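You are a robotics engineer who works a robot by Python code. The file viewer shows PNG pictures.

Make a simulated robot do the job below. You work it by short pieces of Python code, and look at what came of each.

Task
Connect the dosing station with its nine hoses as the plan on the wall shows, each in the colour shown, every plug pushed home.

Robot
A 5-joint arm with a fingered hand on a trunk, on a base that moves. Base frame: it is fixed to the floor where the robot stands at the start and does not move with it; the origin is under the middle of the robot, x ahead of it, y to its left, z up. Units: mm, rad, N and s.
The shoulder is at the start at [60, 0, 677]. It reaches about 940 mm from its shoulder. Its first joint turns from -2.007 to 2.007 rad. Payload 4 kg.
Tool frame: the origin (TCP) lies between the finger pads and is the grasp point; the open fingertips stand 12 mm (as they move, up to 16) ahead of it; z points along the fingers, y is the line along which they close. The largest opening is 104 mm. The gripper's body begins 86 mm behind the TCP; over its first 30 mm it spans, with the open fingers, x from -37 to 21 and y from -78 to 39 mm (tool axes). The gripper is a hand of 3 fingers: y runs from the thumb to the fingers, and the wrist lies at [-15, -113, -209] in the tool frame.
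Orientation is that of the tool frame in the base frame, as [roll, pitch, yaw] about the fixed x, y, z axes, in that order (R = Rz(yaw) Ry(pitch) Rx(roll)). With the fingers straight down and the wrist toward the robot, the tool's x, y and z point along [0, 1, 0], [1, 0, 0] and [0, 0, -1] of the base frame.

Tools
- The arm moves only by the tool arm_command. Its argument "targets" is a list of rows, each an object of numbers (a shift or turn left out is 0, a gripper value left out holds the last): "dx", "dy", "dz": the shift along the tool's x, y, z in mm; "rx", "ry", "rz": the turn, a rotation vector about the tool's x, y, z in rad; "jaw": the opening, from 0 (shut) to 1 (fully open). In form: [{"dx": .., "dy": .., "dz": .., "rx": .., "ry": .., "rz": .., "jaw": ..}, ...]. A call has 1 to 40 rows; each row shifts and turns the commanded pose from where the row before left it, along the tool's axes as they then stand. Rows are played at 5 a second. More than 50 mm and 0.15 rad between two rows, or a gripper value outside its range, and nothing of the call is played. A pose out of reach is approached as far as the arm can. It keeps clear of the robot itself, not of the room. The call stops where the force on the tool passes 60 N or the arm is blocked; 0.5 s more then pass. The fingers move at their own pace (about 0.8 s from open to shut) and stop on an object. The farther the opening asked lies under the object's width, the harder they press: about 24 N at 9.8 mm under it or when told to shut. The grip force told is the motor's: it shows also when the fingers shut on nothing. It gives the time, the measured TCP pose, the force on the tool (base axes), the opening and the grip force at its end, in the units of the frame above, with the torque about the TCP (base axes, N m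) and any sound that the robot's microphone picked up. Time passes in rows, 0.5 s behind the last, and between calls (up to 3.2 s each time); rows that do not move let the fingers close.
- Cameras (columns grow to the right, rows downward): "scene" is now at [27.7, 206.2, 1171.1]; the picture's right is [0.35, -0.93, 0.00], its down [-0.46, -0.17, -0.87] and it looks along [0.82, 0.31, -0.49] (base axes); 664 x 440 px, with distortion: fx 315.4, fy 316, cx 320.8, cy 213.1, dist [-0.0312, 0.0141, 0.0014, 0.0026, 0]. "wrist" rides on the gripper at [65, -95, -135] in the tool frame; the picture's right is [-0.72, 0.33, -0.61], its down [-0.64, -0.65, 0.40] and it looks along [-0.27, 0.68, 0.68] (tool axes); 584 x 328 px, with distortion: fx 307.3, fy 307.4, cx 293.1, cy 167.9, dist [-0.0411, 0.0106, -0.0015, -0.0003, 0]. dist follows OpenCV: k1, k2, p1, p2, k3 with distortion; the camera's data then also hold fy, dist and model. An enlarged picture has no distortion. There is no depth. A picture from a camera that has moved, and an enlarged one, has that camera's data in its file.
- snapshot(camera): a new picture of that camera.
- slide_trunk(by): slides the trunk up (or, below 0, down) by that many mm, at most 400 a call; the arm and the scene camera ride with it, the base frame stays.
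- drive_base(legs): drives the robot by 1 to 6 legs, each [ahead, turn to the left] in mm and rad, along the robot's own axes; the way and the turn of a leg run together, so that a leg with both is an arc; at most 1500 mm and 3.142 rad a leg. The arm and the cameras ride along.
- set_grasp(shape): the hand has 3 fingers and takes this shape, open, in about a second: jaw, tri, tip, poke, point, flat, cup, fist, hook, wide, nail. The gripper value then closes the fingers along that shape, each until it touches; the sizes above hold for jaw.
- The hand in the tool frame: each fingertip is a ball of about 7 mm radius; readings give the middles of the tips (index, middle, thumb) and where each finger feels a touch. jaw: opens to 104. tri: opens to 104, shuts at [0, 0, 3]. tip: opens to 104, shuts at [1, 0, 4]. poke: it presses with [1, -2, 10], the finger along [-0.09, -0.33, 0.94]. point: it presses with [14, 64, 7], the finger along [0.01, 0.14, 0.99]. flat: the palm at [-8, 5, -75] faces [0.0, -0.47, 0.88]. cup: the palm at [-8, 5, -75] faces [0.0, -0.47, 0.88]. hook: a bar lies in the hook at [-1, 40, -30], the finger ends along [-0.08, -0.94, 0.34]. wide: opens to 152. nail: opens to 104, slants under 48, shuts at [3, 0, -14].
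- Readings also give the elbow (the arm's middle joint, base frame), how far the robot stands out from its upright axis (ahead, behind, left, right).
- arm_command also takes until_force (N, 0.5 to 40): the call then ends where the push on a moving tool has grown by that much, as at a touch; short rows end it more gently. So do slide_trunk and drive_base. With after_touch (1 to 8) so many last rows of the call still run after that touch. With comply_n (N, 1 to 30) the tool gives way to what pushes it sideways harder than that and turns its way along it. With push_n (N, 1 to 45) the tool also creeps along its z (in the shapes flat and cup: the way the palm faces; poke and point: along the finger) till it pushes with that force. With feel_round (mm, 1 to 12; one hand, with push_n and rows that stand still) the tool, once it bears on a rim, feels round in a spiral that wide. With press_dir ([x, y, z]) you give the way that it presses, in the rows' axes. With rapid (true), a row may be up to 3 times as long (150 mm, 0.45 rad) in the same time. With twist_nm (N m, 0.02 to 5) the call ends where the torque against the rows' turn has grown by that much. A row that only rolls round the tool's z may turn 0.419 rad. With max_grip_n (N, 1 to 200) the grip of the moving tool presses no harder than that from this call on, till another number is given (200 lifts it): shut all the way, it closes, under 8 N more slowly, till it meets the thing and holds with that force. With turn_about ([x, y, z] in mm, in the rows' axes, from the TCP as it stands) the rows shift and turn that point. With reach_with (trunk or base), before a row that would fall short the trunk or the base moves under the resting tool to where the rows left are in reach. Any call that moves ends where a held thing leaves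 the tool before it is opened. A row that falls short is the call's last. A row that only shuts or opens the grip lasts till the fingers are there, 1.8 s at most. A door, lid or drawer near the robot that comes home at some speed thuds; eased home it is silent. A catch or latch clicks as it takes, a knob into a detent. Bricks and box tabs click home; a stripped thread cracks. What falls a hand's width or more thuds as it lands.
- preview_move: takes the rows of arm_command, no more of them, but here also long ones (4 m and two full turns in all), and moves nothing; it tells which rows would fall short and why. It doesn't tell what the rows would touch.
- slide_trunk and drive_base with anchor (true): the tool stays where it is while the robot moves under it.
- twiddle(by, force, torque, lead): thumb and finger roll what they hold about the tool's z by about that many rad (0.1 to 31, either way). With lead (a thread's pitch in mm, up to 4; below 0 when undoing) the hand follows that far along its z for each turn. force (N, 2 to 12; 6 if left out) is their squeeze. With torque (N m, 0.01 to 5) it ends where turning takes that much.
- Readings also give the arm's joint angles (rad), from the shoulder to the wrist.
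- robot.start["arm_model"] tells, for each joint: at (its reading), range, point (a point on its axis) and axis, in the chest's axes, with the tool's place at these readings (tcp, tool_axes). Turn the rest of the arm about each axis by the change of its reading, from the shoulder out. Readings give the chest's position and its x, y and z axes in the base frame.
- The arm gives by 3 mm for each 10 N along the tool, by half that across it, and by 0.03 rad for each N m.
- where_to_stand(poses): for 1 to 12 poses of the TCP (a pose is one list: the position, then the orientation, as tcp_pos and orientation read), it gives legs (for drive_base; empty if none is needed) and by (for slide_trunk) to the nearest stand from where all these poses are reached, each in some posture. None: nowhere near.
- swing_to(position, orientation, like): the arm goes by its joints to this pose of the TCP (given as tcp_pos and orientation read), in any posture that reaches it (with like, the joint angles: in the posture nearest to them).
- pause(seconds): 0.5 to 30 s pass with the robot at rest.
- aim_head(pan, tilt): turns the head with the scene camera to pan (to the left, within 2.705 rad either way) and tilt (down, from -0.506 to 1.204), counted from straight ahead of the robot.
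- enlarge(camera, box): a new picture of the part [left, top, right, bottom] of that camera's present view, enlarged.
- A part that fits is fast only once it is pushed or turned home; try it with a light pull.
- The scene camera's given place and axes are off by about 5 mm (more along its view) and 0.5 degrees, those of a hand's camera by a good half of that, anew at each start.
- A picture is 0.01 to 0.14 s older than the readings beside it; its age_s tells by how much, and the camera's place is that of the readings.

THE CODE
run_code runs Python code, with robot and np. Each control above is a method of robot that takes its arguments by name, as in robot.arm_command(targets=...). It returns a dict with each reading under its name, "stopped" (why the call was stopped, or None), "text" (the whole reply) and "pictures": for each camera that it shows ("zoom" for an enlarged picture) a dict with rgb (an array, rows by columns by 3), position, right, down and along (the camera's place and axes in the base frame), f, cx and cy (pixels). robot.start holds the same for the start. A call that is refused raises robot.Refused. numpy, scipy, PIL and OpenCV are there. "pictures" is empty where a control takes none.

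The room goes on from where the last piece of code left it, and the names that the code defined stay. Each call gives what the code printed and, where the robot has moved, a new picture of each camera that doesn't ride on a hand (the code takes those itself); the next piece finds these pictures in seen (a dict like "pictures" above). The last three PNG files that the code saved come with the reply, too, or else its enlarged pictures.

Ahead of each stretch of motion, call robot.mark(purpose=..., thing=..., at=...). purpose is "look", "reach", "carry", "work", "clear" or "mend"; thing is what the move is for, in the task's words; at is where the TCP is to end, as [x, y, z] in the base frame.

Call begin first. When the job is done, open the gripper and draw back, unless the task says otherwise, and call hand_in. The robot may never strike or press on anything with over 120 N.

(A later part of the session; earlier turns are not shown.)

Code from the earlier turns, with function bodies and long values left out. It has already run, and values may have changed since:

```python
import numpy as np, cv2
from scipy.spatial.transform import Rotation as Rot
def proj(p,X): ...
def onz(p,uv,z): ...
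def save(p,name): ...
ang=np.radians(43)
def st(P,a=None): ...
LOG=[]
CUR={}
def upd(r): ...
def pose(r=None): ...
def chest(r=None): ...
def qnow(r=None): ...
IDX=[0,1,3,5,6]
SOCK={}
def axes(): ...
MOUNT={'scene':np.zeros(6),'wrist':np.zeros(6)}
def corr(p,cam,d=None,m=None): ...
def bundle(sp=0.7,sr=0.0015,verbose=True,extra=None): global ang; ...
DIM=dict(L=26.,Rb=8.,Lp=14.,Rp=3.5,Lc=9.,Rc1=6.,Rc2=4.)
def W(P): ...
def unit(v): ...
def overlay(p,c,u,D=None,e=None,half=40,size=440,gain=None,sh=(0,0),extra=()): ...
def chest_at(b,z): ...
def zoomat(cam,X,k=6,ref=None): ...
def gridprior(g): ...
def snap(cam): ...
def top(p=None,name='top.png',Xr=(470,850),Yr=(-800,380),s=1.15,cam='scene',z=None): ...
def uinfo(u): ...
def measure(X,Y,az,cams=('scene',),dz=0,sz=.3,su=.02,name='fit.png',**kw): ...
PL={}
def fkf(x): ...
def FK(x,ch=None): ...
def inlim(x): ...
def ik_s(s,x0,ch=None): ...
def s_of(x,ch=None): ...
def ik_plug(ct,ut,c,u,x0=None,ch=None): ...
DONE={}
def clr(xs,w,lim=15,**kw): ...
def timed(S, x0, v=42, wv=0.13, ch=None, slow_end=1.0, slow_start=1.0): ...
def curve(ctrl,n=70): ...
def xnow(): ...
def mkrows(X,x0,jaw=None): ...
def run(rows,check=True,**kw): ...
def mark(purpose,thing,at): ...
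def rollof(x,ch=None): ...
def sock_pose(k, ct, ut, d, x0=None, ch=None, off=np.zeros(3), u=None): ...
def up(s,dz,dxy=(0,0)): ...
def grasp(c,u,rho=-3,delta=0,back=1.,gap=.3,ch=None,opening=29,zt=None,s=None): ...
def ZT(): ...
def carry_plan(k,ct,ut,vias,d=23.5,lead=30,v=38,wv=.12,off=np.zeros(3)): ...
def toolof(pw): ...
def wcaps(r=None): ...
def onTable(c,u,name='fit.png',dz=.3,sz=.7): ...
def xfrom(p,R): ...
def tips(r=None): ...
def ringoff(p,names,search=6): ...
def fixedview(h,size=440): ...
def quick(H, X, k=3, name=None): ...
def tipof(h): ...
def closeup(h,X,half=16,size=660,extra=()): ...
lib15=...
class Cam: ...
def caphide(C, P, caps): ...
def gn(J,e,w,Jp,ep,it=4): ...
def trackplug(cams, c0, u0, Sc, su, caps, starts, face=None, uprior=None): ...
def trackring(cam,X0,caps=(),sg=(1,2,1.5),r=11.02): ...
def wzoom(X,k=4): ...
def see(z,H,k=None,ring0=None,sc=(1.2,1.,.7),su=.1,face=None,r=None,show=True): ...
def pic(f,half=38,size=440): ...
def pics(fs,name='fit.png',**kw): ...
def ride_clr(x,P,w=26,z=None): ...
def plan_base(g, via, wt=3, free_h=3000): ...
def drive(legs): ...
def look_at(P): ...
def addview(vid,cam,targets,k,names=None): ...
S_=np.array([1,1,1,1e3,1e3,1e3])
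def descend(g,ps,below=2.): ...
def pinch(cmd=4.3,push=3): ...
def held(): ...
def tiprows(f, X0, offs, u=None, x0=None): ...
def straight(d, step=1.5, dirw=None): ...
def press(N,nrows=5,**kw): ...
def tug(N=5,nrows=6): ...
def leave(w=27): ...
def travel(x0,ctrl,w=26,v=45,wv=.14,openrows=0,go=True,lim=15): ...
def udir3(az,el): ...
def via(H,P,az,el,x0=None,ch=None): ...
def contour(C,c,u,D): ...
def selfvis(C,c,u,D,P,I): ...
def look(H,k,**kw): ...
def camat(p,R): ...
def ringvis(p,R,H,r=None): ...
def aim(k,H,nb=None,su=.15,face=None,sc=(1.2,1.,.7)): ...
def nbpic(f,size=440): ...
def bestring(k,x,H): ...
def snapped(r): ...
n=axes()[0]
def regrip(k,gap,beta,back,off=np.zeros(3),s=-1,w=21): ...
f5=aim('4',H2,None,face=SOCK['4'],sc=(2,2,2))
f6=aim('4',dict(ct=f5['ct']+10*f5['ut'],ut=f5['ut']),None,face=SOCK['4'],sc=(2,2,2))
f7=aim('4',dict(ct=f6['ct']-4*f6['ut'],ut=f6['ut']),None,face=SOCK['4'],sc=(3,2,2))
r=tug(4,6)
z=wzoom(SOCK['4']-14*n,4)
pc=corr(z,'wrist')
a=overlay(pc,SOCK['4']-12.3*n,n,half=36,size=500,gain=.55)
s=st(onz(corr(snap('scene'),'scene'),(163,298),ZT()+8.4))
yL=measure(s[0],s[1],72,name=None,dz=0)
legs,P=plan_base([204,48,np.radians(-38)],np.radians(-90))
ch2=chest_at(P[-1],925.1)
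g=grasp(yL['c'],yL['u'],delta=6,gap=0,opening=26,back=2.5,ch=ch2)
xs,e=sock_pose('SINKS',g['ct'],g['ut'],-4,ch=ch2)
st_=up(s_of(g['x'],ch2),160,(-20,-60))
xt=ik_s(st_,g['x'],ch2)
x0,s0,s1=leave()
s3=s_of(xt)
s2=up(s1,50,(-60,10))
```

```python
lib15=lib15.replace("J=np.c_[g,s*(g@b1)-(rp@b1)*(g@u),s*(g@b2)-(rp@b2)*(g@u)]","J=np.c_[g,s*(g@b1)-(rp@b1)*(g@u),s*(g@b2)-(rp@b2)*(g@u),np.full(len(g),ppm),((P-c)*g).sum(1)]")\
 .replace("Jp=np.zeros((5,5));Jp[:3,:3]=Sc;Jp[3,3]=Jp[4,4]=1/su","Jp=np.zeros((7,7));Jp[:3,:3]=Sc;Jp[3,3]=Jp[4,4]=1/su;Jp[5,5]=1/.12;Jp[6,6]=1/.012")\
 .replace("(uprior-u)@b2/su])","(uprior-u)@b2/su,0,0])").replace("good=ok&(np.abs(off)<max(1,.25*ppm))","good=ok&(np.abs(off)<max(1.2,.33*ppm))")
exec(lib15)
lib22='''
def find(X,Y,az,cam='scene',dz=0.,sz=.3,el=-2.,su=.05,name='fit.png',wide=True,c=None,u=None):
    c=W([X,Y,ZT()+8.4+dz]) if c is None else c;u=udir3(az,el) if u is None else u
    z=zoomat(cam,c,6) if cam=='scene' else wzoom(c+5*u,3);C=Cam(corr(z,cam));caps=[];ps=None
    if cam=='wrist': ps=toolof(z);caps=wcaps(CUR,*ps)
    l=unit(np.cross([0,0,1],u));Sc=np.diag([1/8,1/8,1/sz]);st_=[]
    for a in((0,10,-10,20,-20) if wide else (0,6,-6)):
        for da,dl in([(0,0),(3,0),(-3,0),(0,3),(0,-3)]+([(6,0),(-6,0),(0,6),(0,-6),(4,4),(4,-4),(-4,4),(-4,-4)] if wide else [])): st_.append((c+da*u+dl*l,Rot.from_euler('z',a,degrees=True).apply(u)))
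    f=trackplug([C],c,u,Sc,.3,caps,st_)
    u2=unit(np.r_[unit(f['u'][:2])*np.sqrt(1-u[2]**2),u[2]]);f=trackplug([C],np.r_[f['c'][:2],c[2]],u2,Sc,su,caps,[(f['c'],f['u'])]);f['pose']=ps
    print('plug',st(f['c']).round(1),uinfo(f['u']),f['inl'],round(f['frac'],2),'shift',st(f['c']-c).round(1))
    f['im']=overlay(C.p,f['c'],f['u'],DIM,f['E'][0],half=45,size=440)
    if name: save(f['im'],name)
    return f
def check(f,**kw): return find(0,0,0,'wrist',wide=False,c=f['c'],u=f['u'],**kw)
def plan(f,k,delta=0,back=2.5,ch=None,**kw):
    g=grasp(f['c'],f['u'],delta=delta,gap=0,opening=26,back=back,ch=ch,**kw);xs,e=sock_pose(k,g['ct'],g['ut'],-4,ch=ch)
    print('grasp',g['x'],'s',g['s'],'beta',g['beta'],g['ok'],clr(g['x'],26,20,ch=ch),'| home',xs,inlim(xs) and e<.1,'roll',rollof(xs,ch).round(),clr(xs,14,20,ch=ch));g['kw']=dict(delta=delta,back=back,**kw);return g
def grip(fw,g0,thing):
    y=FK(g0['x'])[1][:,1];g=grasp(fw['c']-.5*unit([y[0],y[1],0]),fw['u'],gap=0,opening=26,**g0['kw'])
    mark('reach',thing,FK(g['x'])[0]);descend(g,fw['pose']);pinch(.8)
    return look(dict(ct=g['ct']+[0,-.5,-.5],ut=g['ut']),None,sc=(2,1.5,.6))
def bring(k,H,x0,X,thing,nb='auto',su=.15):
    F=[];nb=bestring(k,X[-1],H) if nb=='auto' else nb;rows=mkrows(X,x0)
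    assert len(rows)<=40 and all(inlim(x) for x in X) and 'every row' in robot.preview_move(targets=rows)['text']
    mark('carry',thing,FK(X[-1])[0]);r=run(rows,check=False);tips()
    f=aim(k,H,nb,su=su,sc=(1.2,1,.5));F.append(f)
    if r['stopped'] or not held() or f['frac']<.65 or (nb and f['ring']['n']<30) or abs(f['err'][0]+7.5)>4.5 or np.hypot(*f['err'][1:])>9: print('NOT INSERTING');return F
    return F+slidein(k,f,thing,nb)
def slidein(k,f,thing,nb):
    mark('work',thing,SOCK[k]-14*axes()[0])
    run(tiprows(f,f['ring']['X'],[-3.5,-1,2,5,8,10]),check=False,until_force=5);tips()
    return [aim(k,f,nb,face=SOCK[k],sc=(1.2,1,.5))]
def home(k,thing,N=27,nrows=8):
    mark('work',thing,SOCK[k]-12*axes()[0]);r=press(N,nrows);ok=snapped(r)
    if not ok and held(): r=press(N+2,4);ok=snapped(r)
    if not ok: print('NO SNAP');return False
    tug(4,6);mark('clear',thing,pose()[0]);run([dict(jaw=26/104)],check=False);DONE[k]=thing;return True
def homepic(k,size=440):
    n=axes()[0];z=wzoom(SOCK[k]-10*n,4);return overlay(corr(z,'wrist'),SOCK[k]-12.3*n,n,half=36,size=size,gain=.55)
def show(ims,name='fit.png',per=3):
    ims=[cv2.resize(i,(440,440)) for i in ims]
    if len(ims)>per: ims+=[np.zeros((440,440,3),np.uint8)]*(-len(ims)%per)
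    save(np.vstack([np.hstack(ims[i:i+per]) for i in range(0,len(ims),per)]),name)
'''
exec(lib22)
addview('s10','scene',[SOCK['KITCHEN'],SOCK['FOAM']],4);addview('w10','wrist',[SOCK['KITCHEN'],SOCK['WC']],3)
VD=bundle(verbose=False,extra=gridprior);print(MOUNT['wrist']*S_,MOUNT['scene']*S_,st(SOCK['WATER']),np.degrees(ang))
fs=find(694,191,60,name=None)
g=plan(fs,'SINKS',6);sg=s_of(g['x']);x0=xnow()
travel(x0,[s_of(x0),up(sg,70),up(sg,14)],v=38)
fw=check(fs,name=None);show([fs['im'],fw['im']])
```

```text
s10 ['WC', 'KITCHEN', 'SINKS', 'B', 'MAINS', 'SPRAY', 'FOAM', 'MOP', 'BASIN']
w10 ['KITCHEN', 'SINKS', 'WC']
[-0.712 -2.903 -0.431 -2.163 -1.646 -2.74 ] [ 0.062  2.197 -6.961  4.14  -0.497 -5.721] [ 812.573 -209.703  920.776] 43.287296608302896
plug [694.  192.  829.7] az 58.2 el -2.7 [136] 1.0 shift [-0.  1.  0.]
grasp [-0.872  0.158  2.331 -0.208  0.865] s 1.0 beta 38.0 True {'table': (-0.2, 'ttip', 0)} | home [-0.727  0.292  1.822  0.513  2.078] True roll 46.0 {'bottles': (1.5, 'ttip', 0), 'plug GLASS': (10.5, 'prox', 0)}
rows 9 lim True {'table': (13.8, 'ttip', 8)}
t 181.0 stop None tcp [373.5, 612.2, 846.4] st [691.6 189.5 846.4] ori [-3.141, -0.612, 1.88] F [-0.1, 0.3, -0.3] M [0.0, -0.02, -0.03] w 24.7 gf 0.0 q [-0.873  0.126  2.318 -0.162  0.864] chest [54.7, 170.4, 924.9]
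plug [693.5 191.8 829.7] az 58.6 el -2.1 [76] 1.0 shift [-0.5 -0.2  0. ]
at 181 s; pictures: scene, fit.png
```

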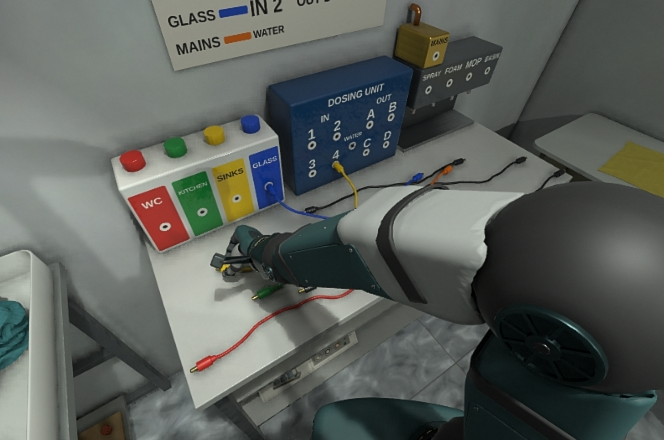

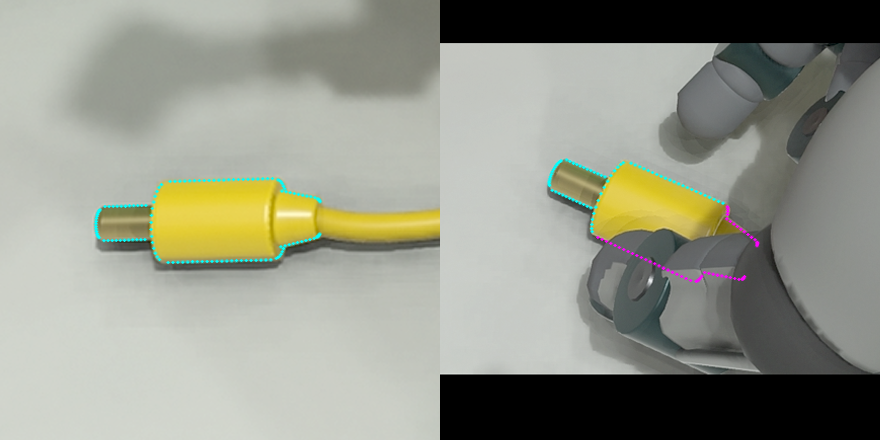

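```python
f0=grip(fw,g,'yellow hose, free plug');F=[f0]
if held() and f0['frac']>.7:
    x0,X=carry_plan('SINKS',f0['ct'],f0['ut'],[([695,185,885],.03),([715,125,903],.7)],d=20.5,lead=35,v=40,wv=.14)
    F+=bring('SINKS',f0,x0,X,'yellow plug into SINKS')
show([pic(f) for f in F])
```

```text
t 183.0 stop stopped in row 6: the force on the tool changed by as much as was asked; the commanded pose now lies on the row's line, as far along as the tool got tcp [372.9, 610.2, 831.2] st [689.8 188.5 831.2] ori [-3.141, -0.612, 1.88] F [-0.1, 0.8, 0.6] M [0.0, 0.03, 0.0] w 25.2 gf 0.1 q [-0.874  0.159  2.334 -0.209  0.864] chest [54.7, 170.3, 924.9]
  > touch: [-, -, [-4.4, -22.7, 12.5]]
   at touch [-1.2  0.7 -1.9]
t 184.1 stop None tcp [372.7, 610.3, 831.3] st [689.8 188.7 831.3] ori [3.141, -0.614, 1.881] F [0.2, -1.3, 2.6] M [0.02, 0.05, -0.01] w 8.6 gf 24.1 q [-0.874  0.161  2.332 -0.209  0.864] chest [54.6, 170.2, 924.9]
  > mean force: [-0.26, -0.24, 2.71]
  > touch: [[-0.2, 7.4, 5.2], -, [-1.1, -11.9, 5.9]]
   tips [0.7, 11.1, 5.1] [0.8, -16.1, 4.2] mid [-8.5, -2.8, -48.3]
in hand [ 2.33 -1.63  5.33] beta 37.1 yaw 3.0 az 61.3 el -2.1 inl [80] 1.00
rows 14 lim True path {'table': (4.7, 'ttip', 0)} pin gap 7.3 home {'bottles': (6.4, 'ttip', 0), 'plug GLASS': (8.9, 'prox', 0)} roll 44.0 q [-0.723  0.278  1.856  0.47   2.017]
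visible {'SINKS': (np.float64(0.83), 190, 0.37)}
t 187.3 stop None tcp [490.3, 608.8, 898.2] st [774.3 107.  898.2] ori [-2.245, -0.482, 0.306] F [0.7, -0.3, 0.6] M [0.0, -0.01, 0.02] w 11.9 gf 11.0 q [-0.726  0.222  1.934  0.447  2.016] chest [54.8, 170.4, 924.9]
  > touch: [[1.4, 7.5, 5.5], -, [1.9, -9.2, 4.4]]
   tips [1.1, 10.4, 3.7] [2.5, -15.1, 3.0] mid [-8.7, -1.6, -59.0]
in hand [ 2.78 -1.03  5.57] beta 39.0 yaw 3.9 az 1.0 el -2.1 inl [71] 0.99 | ring [-0.5 -0.  -0.9] 79/90 | tip-ring [-8.   0.6 -0.5]
t 189.9 stop stopped in row 6: the force on the tool changed by as much as was asked; the commanded pose now lies on the row's line, as far along as the tool got tcp [502.5, 616.6, 894.8] st [788.6 104.3 894.8] ori [-2.211, -0.511, 0.269] F [-0.7, -1.9, 0.1] M [0.02, 0.02, 0.0] w 10.2 gf 18.7 q [-0.723  0.248  1.923  0.394  2.035] chest [54.6, 170.2, 924.9]
  > touch: [[0.1, 6.6, 3.9], -, [0.9, -9.3, 2.7]]
   tips [1.1, 10.4, 3.7] [1.7, -13.5, 1.9] mid [-8.7, -1.6, -59.0]
in hand [ 1.65 -1.67  4.84] beta 35.4 yaw -3.0 az 2.1 el 7.5 inl [50] 1.00 | ring [ 1.1 -0.7 -1.8] 51/78 | tip-ring [ 3.6 -0.7  3.5]
at 190 s; pictures: scene, fit.png
```

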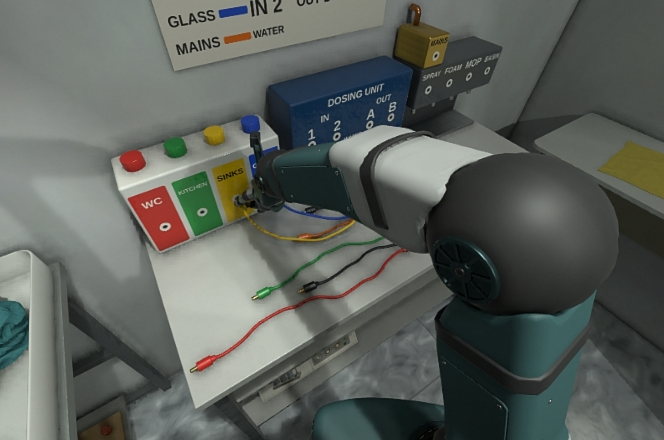

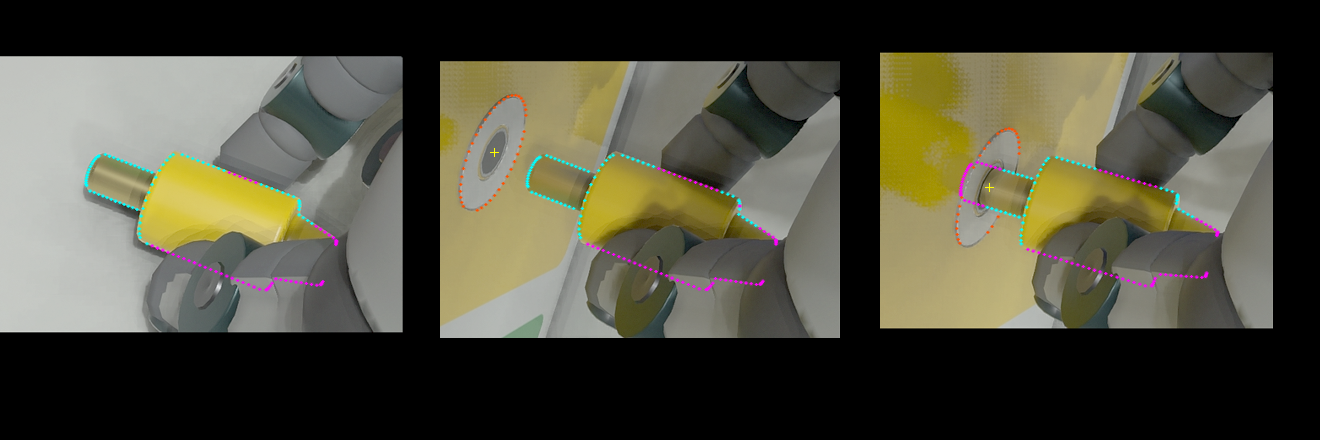

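```python
f2=F[-1];n=axes()[0]
zs=zoomat('scene',f2['c'],6);pc=corr(zs,'scene');print(ringoff(pc,['KITCHEN','SINKS']))
a=overlay(pc,f2['c'],f2['u'],half=40,size=660,extra=[SOCK['SINKS']],gain=.6);b=overlay(pc,SOCK['SINKS']-n*(25.2-4.5),n,half=40,size=660,gain=.6)
save(np.hstack([a,b]),'a.png')
```

```text
{'KITCHEN': ([-0.03, 0.05], 0.97), 'SINKS': ([-0.17, 0.81], 0.63)}
at 190 s; pictures: a.png
```

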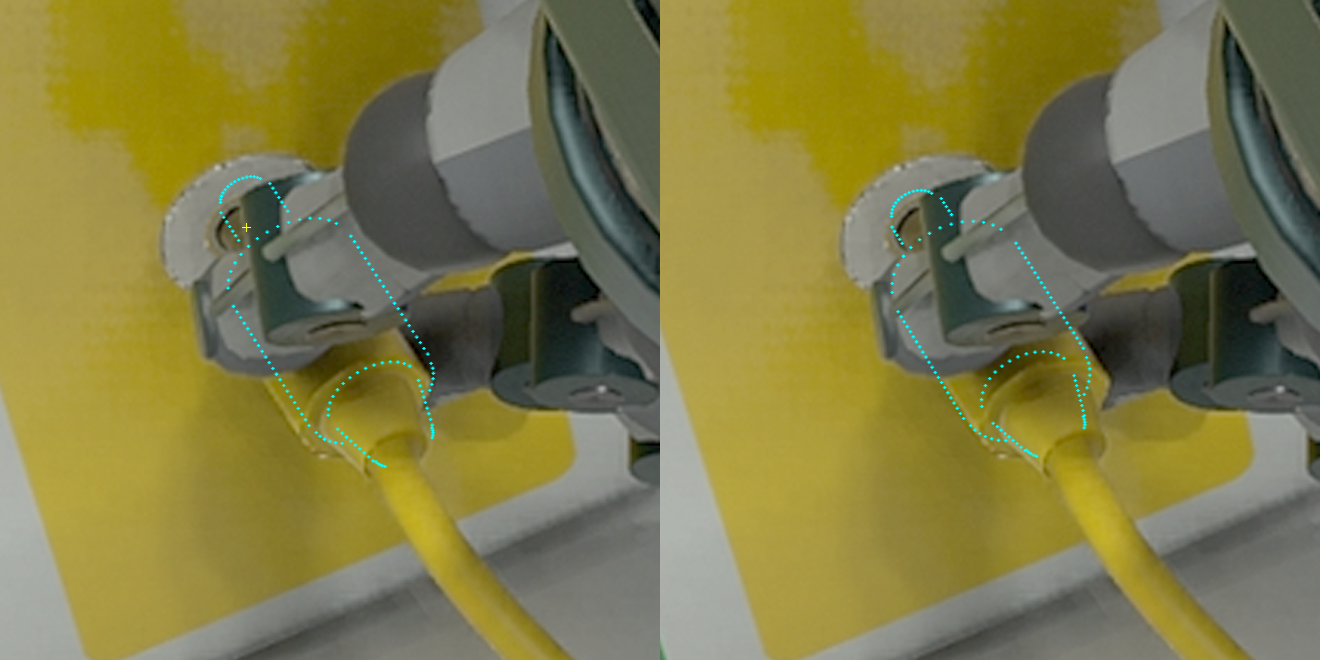

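```python
def square(f,gain=.85,adv=1.5):
    n=axes()[0];d=(f['u']-(f['u']@n)*n)*24*gain
    if np.linalg.norm(d)<1.1: return
    print('   squaring by',st(d).round(1));v=d+adv*n;run(straight(np.linalg.norm(v),1.6,unit(v)),check=False)
square(f2)
f3=aim('SINKS',f2,None,face=SOCK['SINKS'],sc=(1.2,1,.5));ims=[pic(f3)]
if abs(f3['u'][2])<.08 and f3['err'][0]>3:
    if home('SINKS','yellow plug into SINKS'): ims.append(homepic('SINKS'))
show(ims)
```

```text
squaring by [0.  0.7 2.7]
t 190.7 stop None tcp [502.3, 616.8, 897.9] st [788.5 104.6 897.9] ori [-2.211, -0.504, 0.27] F [-0.2, -4.1, -2.3] M [-0.04, 0.06, -0.04] w 9.5 gf 23.4 q [-0.723  0.248  1.913  0.408  2.037] chest [54.9, 170.1, 924.8]
  > touch: [[0.0, 8.0, 5.2], -, [1.1, -8.3, 4.2]]
in hand [ 1.75 -1.19  4.88] beta 35.9 yaw -0.5 az 0.7 el 5.1 inl [47] 0.96 | ring [ 0.9 -0.1 -2.8] 49/74 | tip-ring [ 5.  -1.3  6.3]
at 191 s; pictures: scene, fit.png
```

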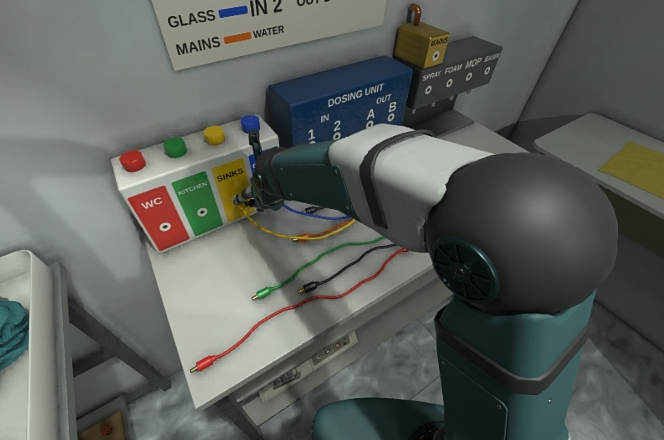

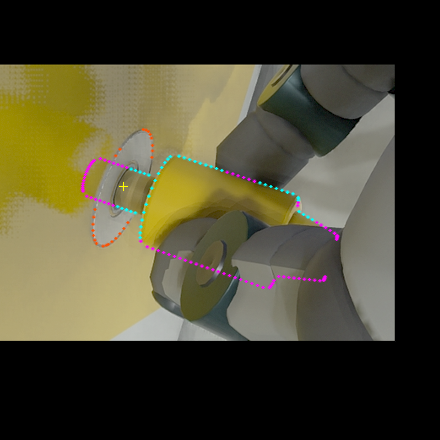

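```python
if home('SINKS','yellow plug into SINKS'): show([homepic('SINKS')])
else: show([pic(aim('SINKS',dict(ct=f3['ct']-3*f3['ut'],ut=f3['ut']),None,face=SOCK['SINKS'],sc=(3,1,1)))])
```

```text
t 193.2 stop None tcp [513.7, 626.1, 901.2] st [803.2 103.5 901.2] ori [-2.213, -0.506, 0.268] F [-5.3, -18.2, 6.7] M [-0.12, 0.06, -0.01] w 8.7 gf 12.3 q [-0.717  0.283  1.854  0.433  2.035] chest [53.3, 168.6, 926.2]
  > mean force: [-6.52, -12.37, 0.97]
  > touch: [[0.2, 6.9, 8.8], -, [-1.5, -6.8, 6.3]]
  > heard: snap
   tips [0.8, 8.0, 2.9] [2.7, -8.9, 0.7] mid [-8.7, -1.6, -59.0]
    ['heard: snap']
t 194.6 stop None tcp [509.1, 623.4, 901.0] st [798.  104.7 901. ] ori [-2.209, -0.514, 0.268] F [8.1, -3.1, 3.1] M [-0.01, -0.04, -0.06] w 10.7 gf 4.2 q [-0.719  0.267  1.88   0.414  2.037] chest [55.8, 170.3, 926.4]
  > mean force: [6.01, -6.23, 3.82]
  > touch: [[0.1, 4.5, 5.8], -, [0.5, -6.0, 4.7]]
   tips [1.4, 8.9, 4.1] [3.6, -8.6, 1.3] mid [-8.9, -3.2, -52.5]
    pull 3.8
t 197.1 stop None tcp [512.5, 622.9, 902.5] st [800.2 102.  902.5] ori [-2.209, -0.516, 0.263] F [0.2, 0.6, 0.3] M [-0.03, 0.01, 0.01] w 23.8 gf 0.0 q [-0.714  0.265  1.876  0.415  2.035] chest [54.1, 170.2, 926.8]
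  > mean force: [0.42, -0.63, 0.42]
at 197 s; pictures: scene, fit.png
```

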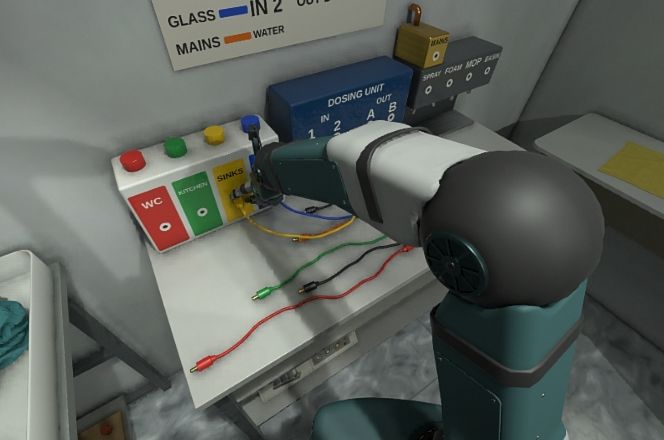

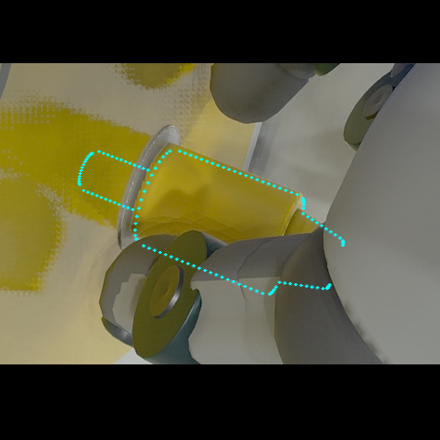

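```python
for l in LOG[-8:]:
    x=qnow(l)[IDX];print(l['t'],st(l['tcp_pos']).round(1),st(FK(x,chest(l))[0]).round(1),l['chest position'])
f1=F[1];x0=xfrom(*f1['pose']);print('pic',st(f1['pose'][0]),st(F[2]['pose'][0]),st(f3['pose'][0]))
for o in(-3.5,5,8): print(st(FK(ik_plug(f1['ct'],f1['ut'],f1['ring']['X']+(o-25.2)*n,n,x0)[0])[0]))
top(Xr=(480,850),Yr=(-560,340),s=1.5)
```

```text
183.0 [689.8 188.5 831.2] [690.6 188.4 831.6] [54.7, 170.3, 924.9]
184.1 [689.8 188.7 831.3] [691.1 188.5 831.4] [54.6, 170.2, 924.9]
187.3 [774.3 107.  898.2] [774.2 107.7 895.7] [54.8, 170.4, 924.9]
189.9 [788.6 104.3 894.8] [787.4 106.2 894.1] [54.6, 170.2, 924.9]
190.7 [788.5 104.6 897.9] [788.5 105.8 896.5] [54.9, 170.1, 924.8]
193.2 [803.2 103.5 901.2] [801.5 102.7 902.1] [53.3, 168.6, 926.2]
194.6 [798.  104.7 901. ] [799.3 103.5 901.4] [55.8, 170.3, 926.4]
197.1 [800.2 102.  902.5] [799.5 101.9 904.7] [54.1, 170.2, 926.8]
pic [773.366 107.632 896.349] [788.002 104.703 894.66 ] [788.976 105.671 897.844]
[777.726 107.495 895.686]
[786.226 107.495 895.688]
[789.226 107.495 895.689]
at 197 s; pictures: top.png
```

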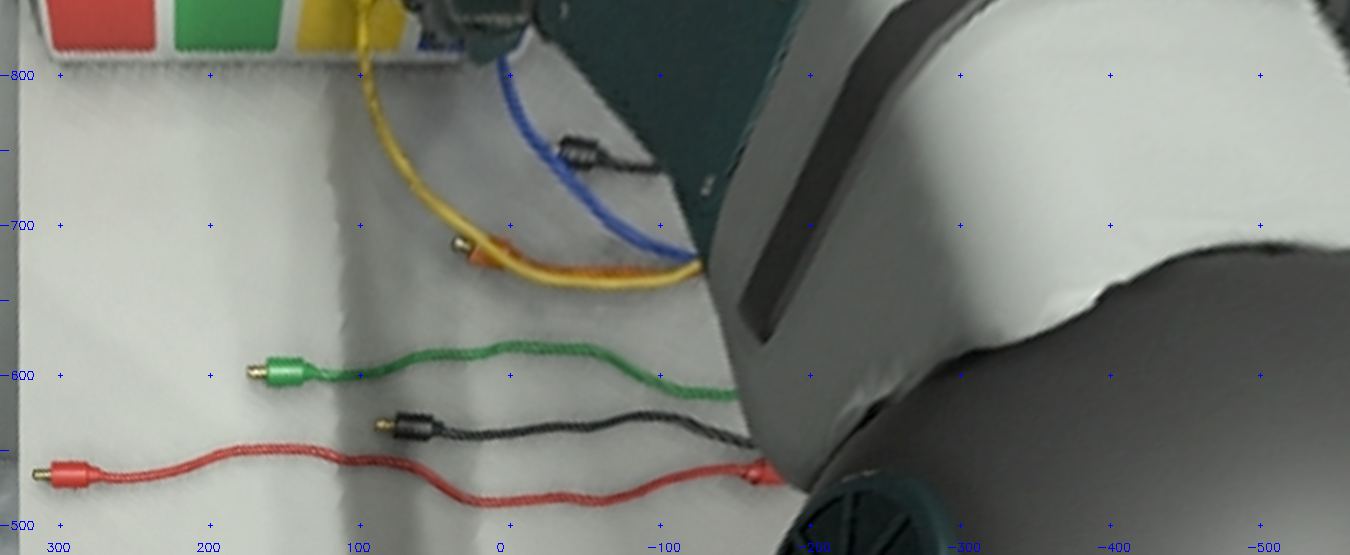

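```python
def old(k):
    f=PL[k];return dict(c=onz(f['pics'][0],proj(f['pics'][0],f['c']),ZT()+8.4),u=f['u'])
def goto(g,vias,thing,frm=None,h=14,**kw):
    x0,s0,s1=leave();sg=s_of(g['x']);ctrl=[s0]+([s1] if frm else [])
    for P,a in vias: ctrl.append(np.r_[W(P),s0[3:]+a*(sg-s0)[3:]])
    mark('reach',thing,sg[:3]);return travel(x0,ctrl+[up(sg,h+50),up(sg,h)],**kw)
fs=old('gR');g=plan(fs,'3',-6)
goto(g,[([700,20,1000],.2),([620,-250,990],.9)],'green hose, right plug',frm=True)
fw=check(fs,name=None);show([fw['im']])
```

```text
grasp [ 0.047  0.242  2.132 -0.062 -0.81 ] s -1.0 beta 34.7 True {'table': (0.2, 'ttip', 0)} | home [-0.505  0.403  1.662  0.599 -2.148] True roll 47.0 {'unit': (1.1, 'ttip', 0)}
rows 23 lim True {'bottles': (4.9, 'tip', 0), 'plug GLASS': (2.2, 'prox', 1), 'plug SINKS': (6.3, 'ttip', 0), 'table': (14.2, 'ttip', 22)}
t 202.6 stop None tcp [652.5, 188.0, 844.5] st [ 603.9 -310.5  844.5] ori [-3.136, 0.561, 2.24] F [0.0, 0.1, 0.1] M [0.04, 0.01, 0.0] w 23.7 gf 0.0 q [ 0.038  0.213  2.122 -0.017 -0.81 ] chest [54.1, 170.1, 926.8]
plug [ 601.8 -319.2  829.7] az -91.3 el 0.1 [95] 0.98 shift [0.8 1.  0. ]
at 203 s; pictures: scene, fit.png
```

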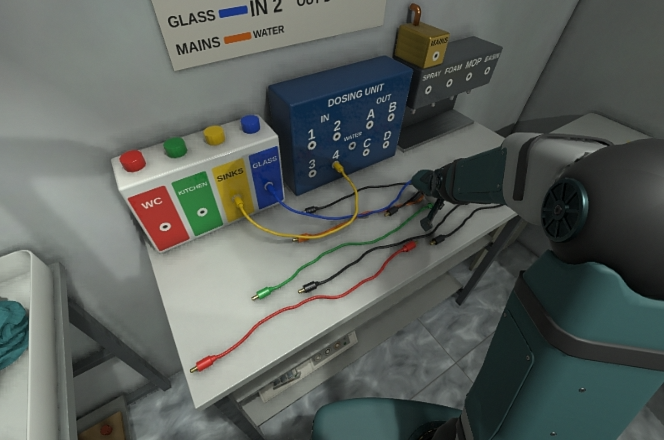

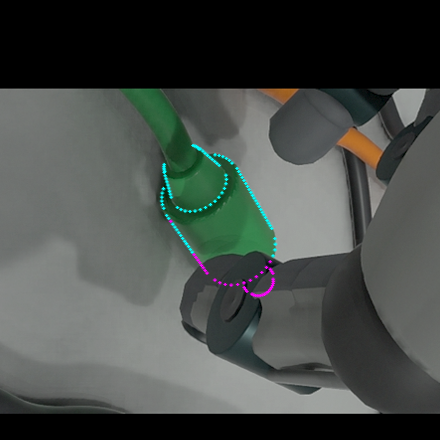

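```python
_aim=aim
def aim(k,H,nb=None,su=.15,face=None,sc=(1.2,1.,.7)):
    if nb is not None or H['ut'][0]>0: return _aim(k,H,nb,su,face,sc)
    f=look(H,None,su=su,face=face,sc=sc);pp=f['pose'][0];pa=(pp+pose()[0]+FK(qnow()[IDX])[0])/3
    X=SOCK[k]+pp-pa+W([-.4,.5,-.5]);f['ring']=dict(X=X,n=0,of=0,pts=np.zeros((0,3)));f['err']=st(f['c']+25.2*f['u']-X);print('   by pose: tip-ring',f['err'].round(1),'pose dev',st(pp-pa).round(1));return f
def scenepic(f,k,depth=None):
    n=axes()[0];pc=corr(zoomat('scene',f['c'],6),'scene');depth=f['err'][0] if depth is None else depth
    return overlay(pc,SOCK[k]-n*(25.2-depth),n,half=40,size=440,gain=.55)
def bestring(k,x,H):
    v=ringvis(*FK(x),H);print('visible',v)
    if k in v and v[k][0]>.6: return k
    c=[(np.linalg.norm(SOCK[j]-SOCK[k])+150*(1-v[j][0]),j) for j in v if v[j][0]>.55];return min(c)[1] if c else None
f0=grip(fw,g,'green hose, right plug');F=[f0]
if held() and f0['frac']>.7:
    x0,X=carry_plan('3',f0['ct'],f0['ut'],[([600,-312,900],.03),([625,-170,960],.4),([700,-95,935],.9)],d=20.5,lead=25,v=40,wv=.14)
    F+=bring('3',f0,x0,X,'green plug into IN 3')
show([pic(f) for f in F]+[scenepic(F[-1],'3')],per=2)
```

```text
t 204.1 stop None tcp [650.5, 183.9, 832.4] st [ 599.6 -312.2  832.4] ori [3.14, 0.531, 2.203] F [0.2, 0.7, 0.3] M [0.0, 0.01, 0.02] w 23.7 gf 0.1 q [ 0.045  0.236  2.129 -0.037 -0.773] chest [54.1, 170.2, 926.8]
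  > touch: [-, -, [3.8, -22.9, 11.9]]
   at touch [-2.2  3.1 -1.2]
t 205.6 stop None tcp [650.4, 184.1, 832.0] st [ 599.7 -311.9  832. ] ori [3.137, 0.533, 2.202] F [0.7, 1.4, 2.8] M [-0.02, -0.03, 0.02] w 9.0 gf 24.0 q [ 0.045  0.236  2.131 -0.04  -0.771] chest [54.0, 170.2, 926.8]
  > mean force: [0.19, 0.34, 2.49]
  > touch: [[0.0, 8.6, 5.3], -, [-0.5, -8.0, 3.4]]
   tips [1.2, 12.7, 3.7] [-0.1, -13.9, 2.4] mid [-9.1, -3.3, -52.4]
in hand [-2.44  0.51  5.02] beta 31.3 yaw 3.7 az -93.4 el -0.6 inl [75] 0.97
rows 19 lim True path {'table': (5.4, 'ttip', 0)} pin gap 7.3 home {'unit': (6.5, 'ttip', 0)} roll 45.0 q [-0.503  0.4    1.662  0.604 -2.052]
visible {}
t 210.5 stop None tcp [628.6, 468.5, 881.5] st [778.8 -90.  881.5] ori [-2.259, 0.417, -2.029] F [-0.1, -0.7, 0.2] M [0.0, 0.01, -0.01] w 9.0 gf 10.7 q [-0.494  0.354  1.731  0.579 -2.053] chest [54.1, 170.2, 926.8]
  > touch: [[1.0, 8.5, 4.7], -, [0.9, -8.3, 2.9]]
   tips [1.9, 12.1, 5.3] [0.1, -13.4, 2.8] mid [-8.0, -2.4, -58.9]
in hand [-1.76 -0.19  4.89] beta 29.1 yaw 1.8 az -0.3 el 3.0 inl [76] 1.00
   by pose: tip-ring [-4.3 -4.5  0.9] pose dev [ 0.4 -1.5 -0.5]
t 212.3 stop stopped in row 6: the force on the tool changed by as much as was asked; the commanded pose now lies on the row's line, as far along as the tool got tcp [634.4, 477.4, 882.4] st [789.1 -87.5 882.4] ori [-2.292, 0.372, -2.032] F [1.5, -1.6, 2.3] M [0.04, -0.08, -0.03] w 10.0 gf 17.4 q [-0.503  0.401  1.639  0.679 -2.051] chest [54.1, 170.0, 926.8]
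  > touch: [[7.7, 7.9, 2.8], -, [1.6, -7.8, 3.2]]
   tips [6.9, 8.9, 3.3] [1.4, -13.0, 3.5] mid [-8.0, -2.4, -58.9]
in hand [-2.18  0.46  4.75] beta 27.4 yaw 1.0 az 0.7 el 1.7 inl [58] 0.98
   by pose: tip-ring [5.6 0.4 1.2] pose dev [-0.  -0.1 -0.4]
at 213 s; pictures: scene, fit.png
```

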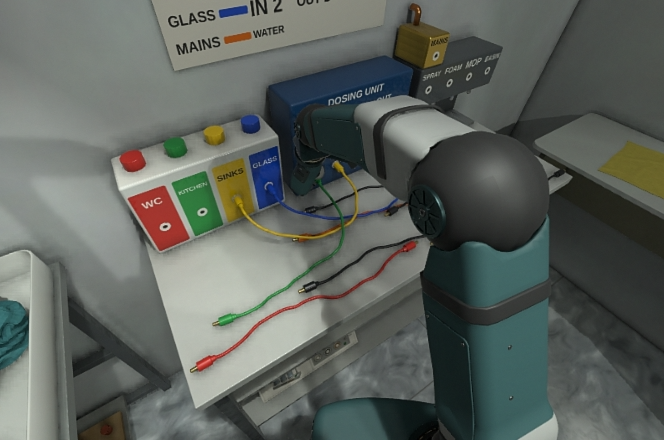

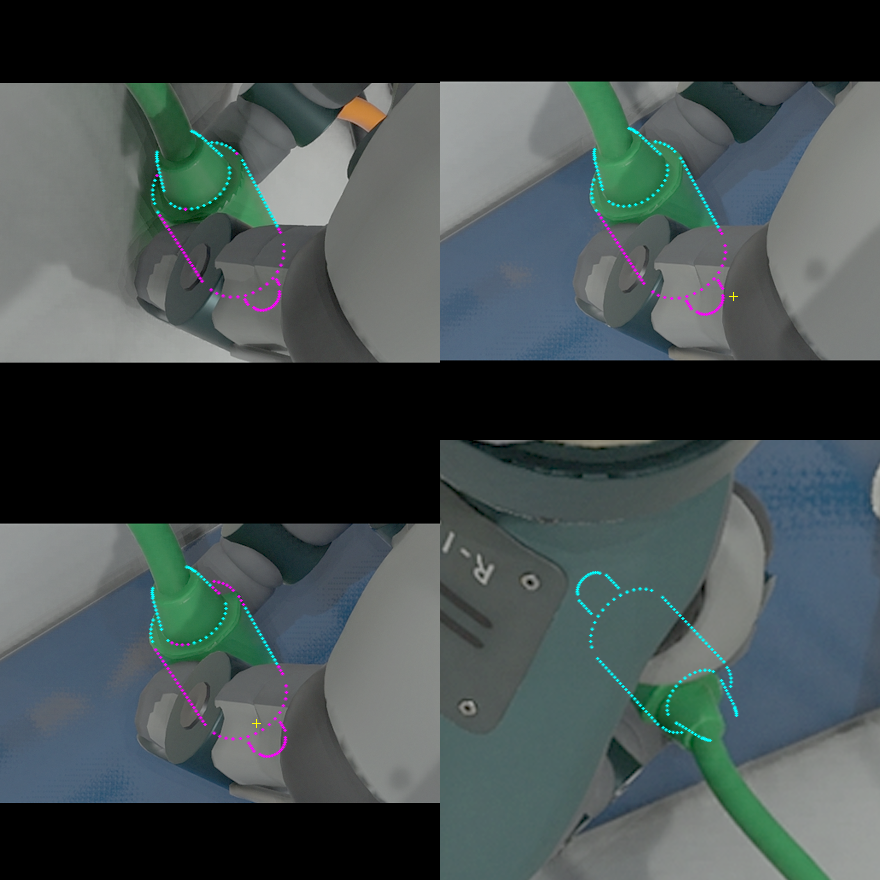

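```python
f2=F[-1];out=[]
for dx in(0,-3,-6):
    f=see(f2['raw'],dict(ct=f2['ct']+dx*f2['ut']+[0,-1,0],ut=f2['ut']),None,sc=(3,1.5,.8),su=.2);out.append(f);print(st(f['c']+25.2*f['u']-SOCK['3']))
z6=wzoom(f2['c']-4*f2['u'],5)
save(np.hstack([pic(out[0],half=26,size=440),pic(out[1],half=26,size=440),pic(out[2],half=26,size=440)]),'a.png')
save(cv2.resize((255*(z6['rgb']/255.)**.5).astype(np.uint8),None,fx=2,fy=2,interpolation=cv2.INTER_CUBIC),'b.png')
```

```text
in hand [-2.15  0.07  4.31] beta 26.7 yaw 0.3 az 0.6 el 2.6 inl [61] 1.00
[4.908 0.778 1.258]
in hand [-1.87 -0.06  3.97] beta 27.2 yaw 0.9 az 0.7 el 1.8 inl [64] 0.98
[4.506 0.843 1.124]
in hand [-1.67 -0.2   3.67] beta 27.5 yaw 1.3 az 0.8 el 1.4 inl [66] 0.99
[4.178 0.908 1.139]
at 213 s; pictures: a.png, b.png
```

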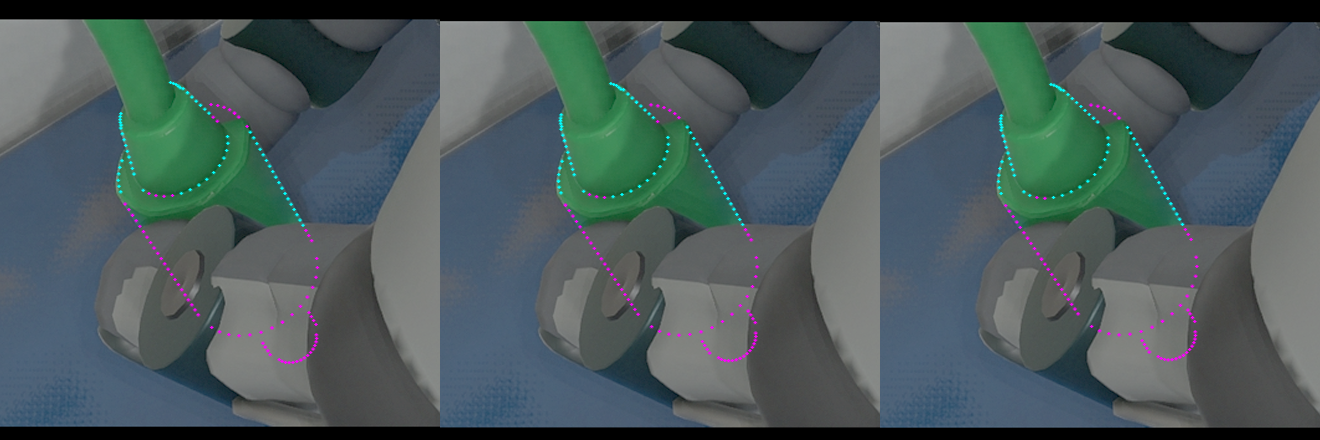

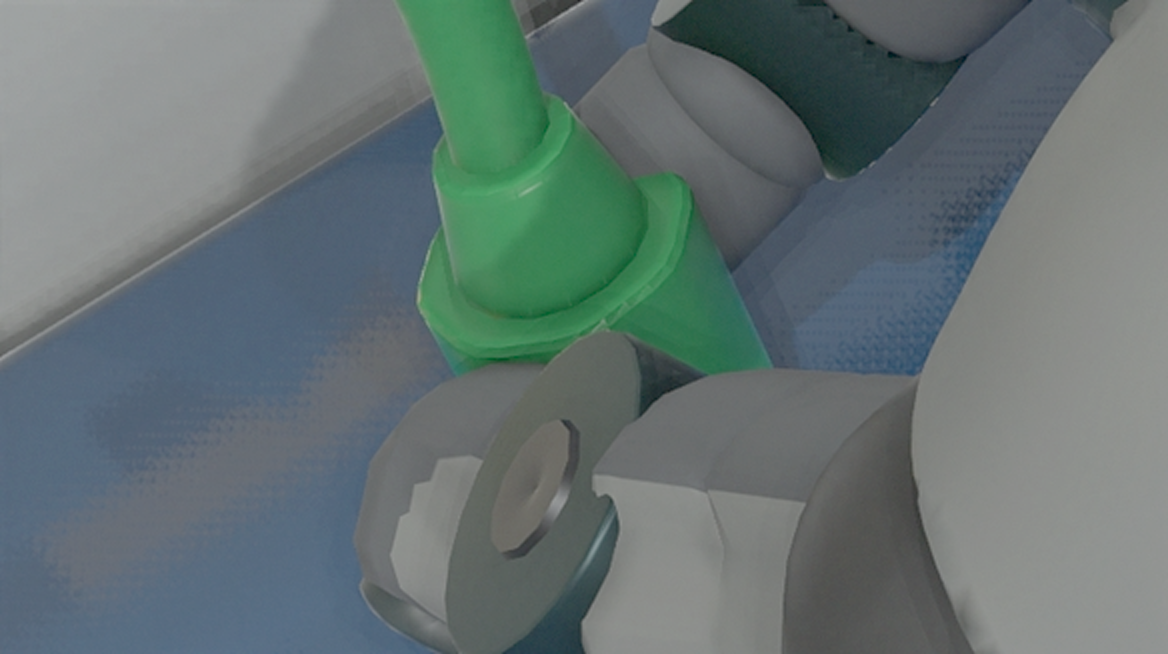

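```python
def finish(k,thing,f):
    if home(k,thing,N=25,nrows=7): ims=[homepic(k)]
    else: ims=[pic(aim(k,dict(ct=f['ct']-3*f['ut'],ut=f['ut']),None,face=SOCK[k],sc=(3,1,1)))]
    return ims+[scenepic(dict(c=SOCK[k]-20*axes()[0]),k,12.9)]
show(finish('3','green plug into IN 3',f2))
```

```text
t 214.7 stop None tcp [636.2, 481.9, 881.2] st [793.5 -85.4 881.2] ori [-2.298, 0.359, -2.032] F [-15.0, -13.0, -0.4] M [-0.14, 0.03, 0.02] w 8.4 gf 23.9 q [-0.508  0.431  1.595  0.71  -2.049] chest [54.3, 168.3, 925.5]
  > mean force: [-11.15, -9.35, -0.67]
  > touch: [[0.4, 10.5, 4.0], -, [6.2, -5.9, 3.7]]
   tips [0.6, 9.5, 3.8] [5.6, -11.1, 1.2] mid [-8.0, -2.4, -58.9]
    []
t 215.9 stop None tcp [638.9, 483.2, 881.8] st [796.4 -86.3 881.8] ori [-2.298, 0.359, -2.031] F [-17.1, -13.2, 2.2] M [-0.16, 0.12, 0.02] w 8.5 gf 24.3 q [-0.508  0.44   1.581  0.716 -2.049] chest [54.0, 168.2, 925.5]
  > mean force: [-17.29, -13.84, 0.0]
  > touch: [[1.5, 9.4, 3.6], -, [8.3, -5.9, 2.7]]
   tips [0.6, 9.5, 3.8] [8.8, -11.0, 1.9] mid [-8.0, -2.4, -58.9]
    []
NO SNAP
in hand [6.04 0.61 0.54] beta 32.2 yaw -0.0 az -3.3 el -1.9 inl [50] 0.85
   by pose: tip-ring [ 4.7 -0.8 -1.9] pose dev [ 0.2 -0.4 -0. ]
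at 216 s; pictures: scene, fit.png
```

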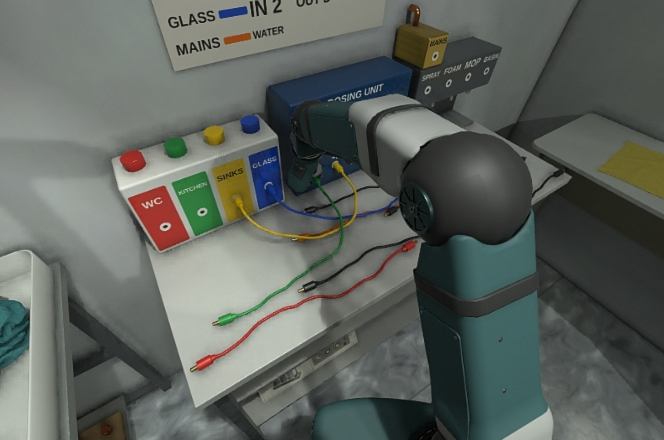

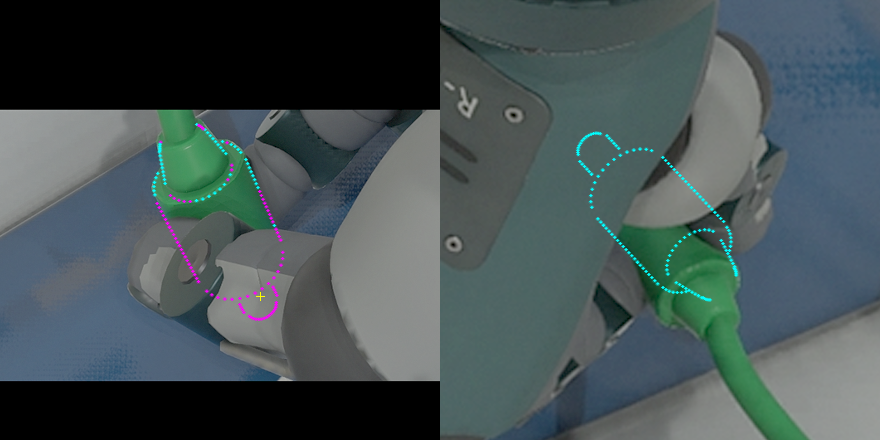

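```python
def regrip(k,gap,beta,back,off=np.zeros(3),s=-1,w=22):
    n=axes()[0];x0=xnow();p,R=FK(x0);fn=max(0,-float(np.array(CUR['force'])@n));ex=.15*fn
    rows=straight(-(.42*fn+ex),5) if fn>2 else []
    b=np.radians(beta);ut=np.array([s*np.cos(b),0,np.sin(b)]);ct=np.array([.3,-.3,3.])+back*ut
    x1,e=ik_plug(np.zeros(3),R.T@n,p-n*ex,n,x0)
    xs,e=sock_pose(k,ct,ut,gap,x1,off=off);X=timed(curve([s_of(x1),s_of(xs)],15),x1,v=8,wv=.09)
    rows+=[dict(jaw=w/104)]+mkrows(X,x1);xh,e=sock_pose(k,ct,ut,-6,xs);print(st(FK(xs)[0]),xs,'roll',rollof(xs).round(),clr(X,w,12),'home',clr(xh,14,12))
    return rows,dict(ct=ct,ut=ut)
rows,H=regrip('3',7.5,38,3.5,off=W([0,1,0]))
mark('mend','green plug into IN 3',pose()[0])
run(rows);tips()
f5=aim('3',H,None,face=SOCK['3'],sc=(3,2,1.5))
show([pic(f5),scenepic(f5,'3',6.)])
```

```text
[787.995 -86.58  882.207] [-0.504  0.354  1.756  0.512 -2.199] roll 49.0 {'unit': (8.8, 'ttip', 0)} home {'unit': (-0.3, 'ttip', 0)}
t 218.9 stop None tcp [632.2, 477.3, 881.8] st [787.5 -86.  881.8] ori [-2.159, 0.43, -1.851] F [0.3, 0.4, -0.4] M [-0.03, -0.02, 0.0] w 22.8 gf 0.0 q [-0.503  0.34   1.78   0.482 -2.197] chest [54.6, 169.9, 925.1]
   tips [-0.9, 17.6, 4.1] [0.8, -18.9, 3.2] mid [-8.8, -4.4, -47.5]
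in hand [-0.81  0.4   3.86] beta 36.9 yaw -3.5 az -1.7 el 4.6 inl [85] 1.00
   by pose: tip-ring [4.1 0.4 2.1] pose dev [ 1.3 -0.6  0.8]
at 219 s; pictures: scene, fit.png
```

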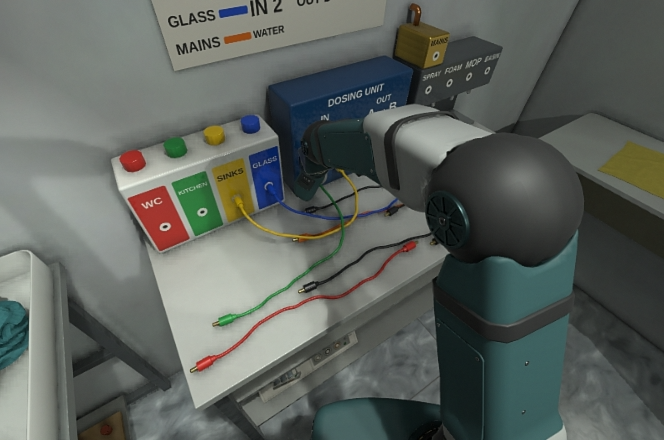

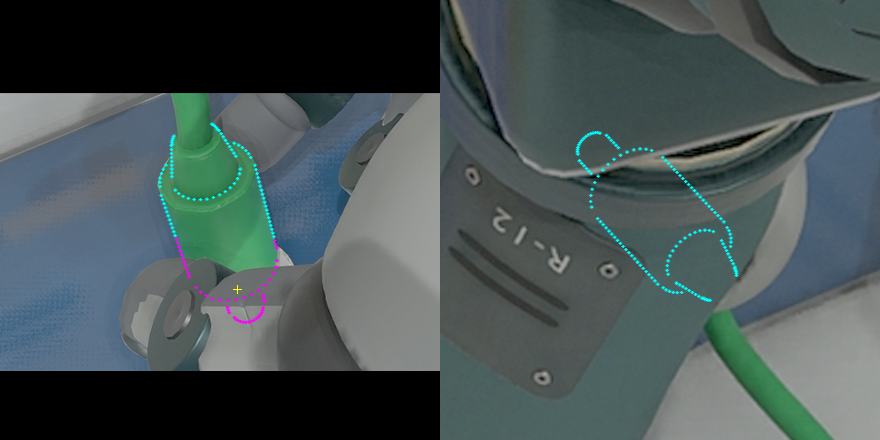

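```python
run(straight(-1.5)+[dict(jaw=2./104)],check=False);tips()
f6=aim('3',dict(ct=f5['ct']+2.5*f5['ut'],ut=f5['ut']),None,face=SOCK['3'],sc=(2,1.5,1))
show([pic(f6)]+finish('3','green plug into IN 3',f6))
```

```text
t 220.4 stop None tcp [630.2, 476.7, 883.2] st [785.6 -85.1 883.2] ori [-2.159, 0.429, -1.852] F [-0.8, 0.9, 0.0] M [-0.04, 0.05, 0.04] w 8.9 gf 23.5 q [-0.503  0.339  1.782  0.482 -2.197] chest [54.5, 170.0, 925.1]
  > touch: [[1.5, 7.1, 3.8], -, [1.1, -9.1, 4.2]]
   tips [1.0, 11.0, 4.0] [-0.9, -12.3, 4.3] mid [-8.6, -3.0, -52.8]
in hand [-0.98 -1.44  5.87] beta 34.6 yaw 0.4 az 2.7 el 3.0 inl [77] 0.97
   by pose: tip-ring [3.8 0.7 2.1] pose dev [ 0.6 -0.5  0.3]
t 222.1 stop None tcp [637.8, 484.8, 882.8] st [796.7 -84.4 882.8] ori [-2.163, 0.425, -1.853] F [-16.6, -10.5, 0.7] M [-0.09, 0.05, -0.01] w 8.9 gf 24.2 q [-0.506  0.368  1.738  0.504 -2.192] chest [53.5, 169.4, 925.8]
  > mean force: [-12.09, -6.82, 0.07]
  > touch: [[0.8, 8.0, 5.5], -, [2.2, -9.0, 2.8]]
  > heard: snap
   tips [1.0, 11.0, 4.0] [2.2, -12.6, 1.7] mid [-9.4, -2.8, -58.3]
    ['heard: snap']
t 223.5 stop None tcp [635.7, 480.1, 882.1] st [791.9 -86.4 882.1] ori [-2.156, 0.433, -1.848] F [3.3, 5.7, 0.6] M [0.0, 0.0, 0.02] w 8.6 gf 24.3 q [-0.504  0.349  1.766  0.482 -2.197] chest [54.8, 170.5, 924.6]
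  > mean force: [-0.97, 2.48, 0.37]
  > touch: [[0.7, 7.9, 5.1], -, [0.8, -7.6, 3.1]]
   tips [0.7, 12.1, 4.8] [-0.9, -13.4, 0.9] mid [-8.7, -2.2, -58.5]
    pull 6.3
t 225.2 stop None tcp [635.9, 479.7, 882.6] st [791.8 -86.8 882.6] ori [-2.156, 0.433, -1.848] F [0.3, -0.6, -0.4] M [-0.02, 0.01, -0.02] w 28.8 gf 0.0 q [-0.504  0.349  1.768  0.482 -2.197] chest [54.6, 170.1, 924.6]
  > mean force: [0.28, 1.35, -0.11]
at 225 s; pictures: scene, fit.png
```

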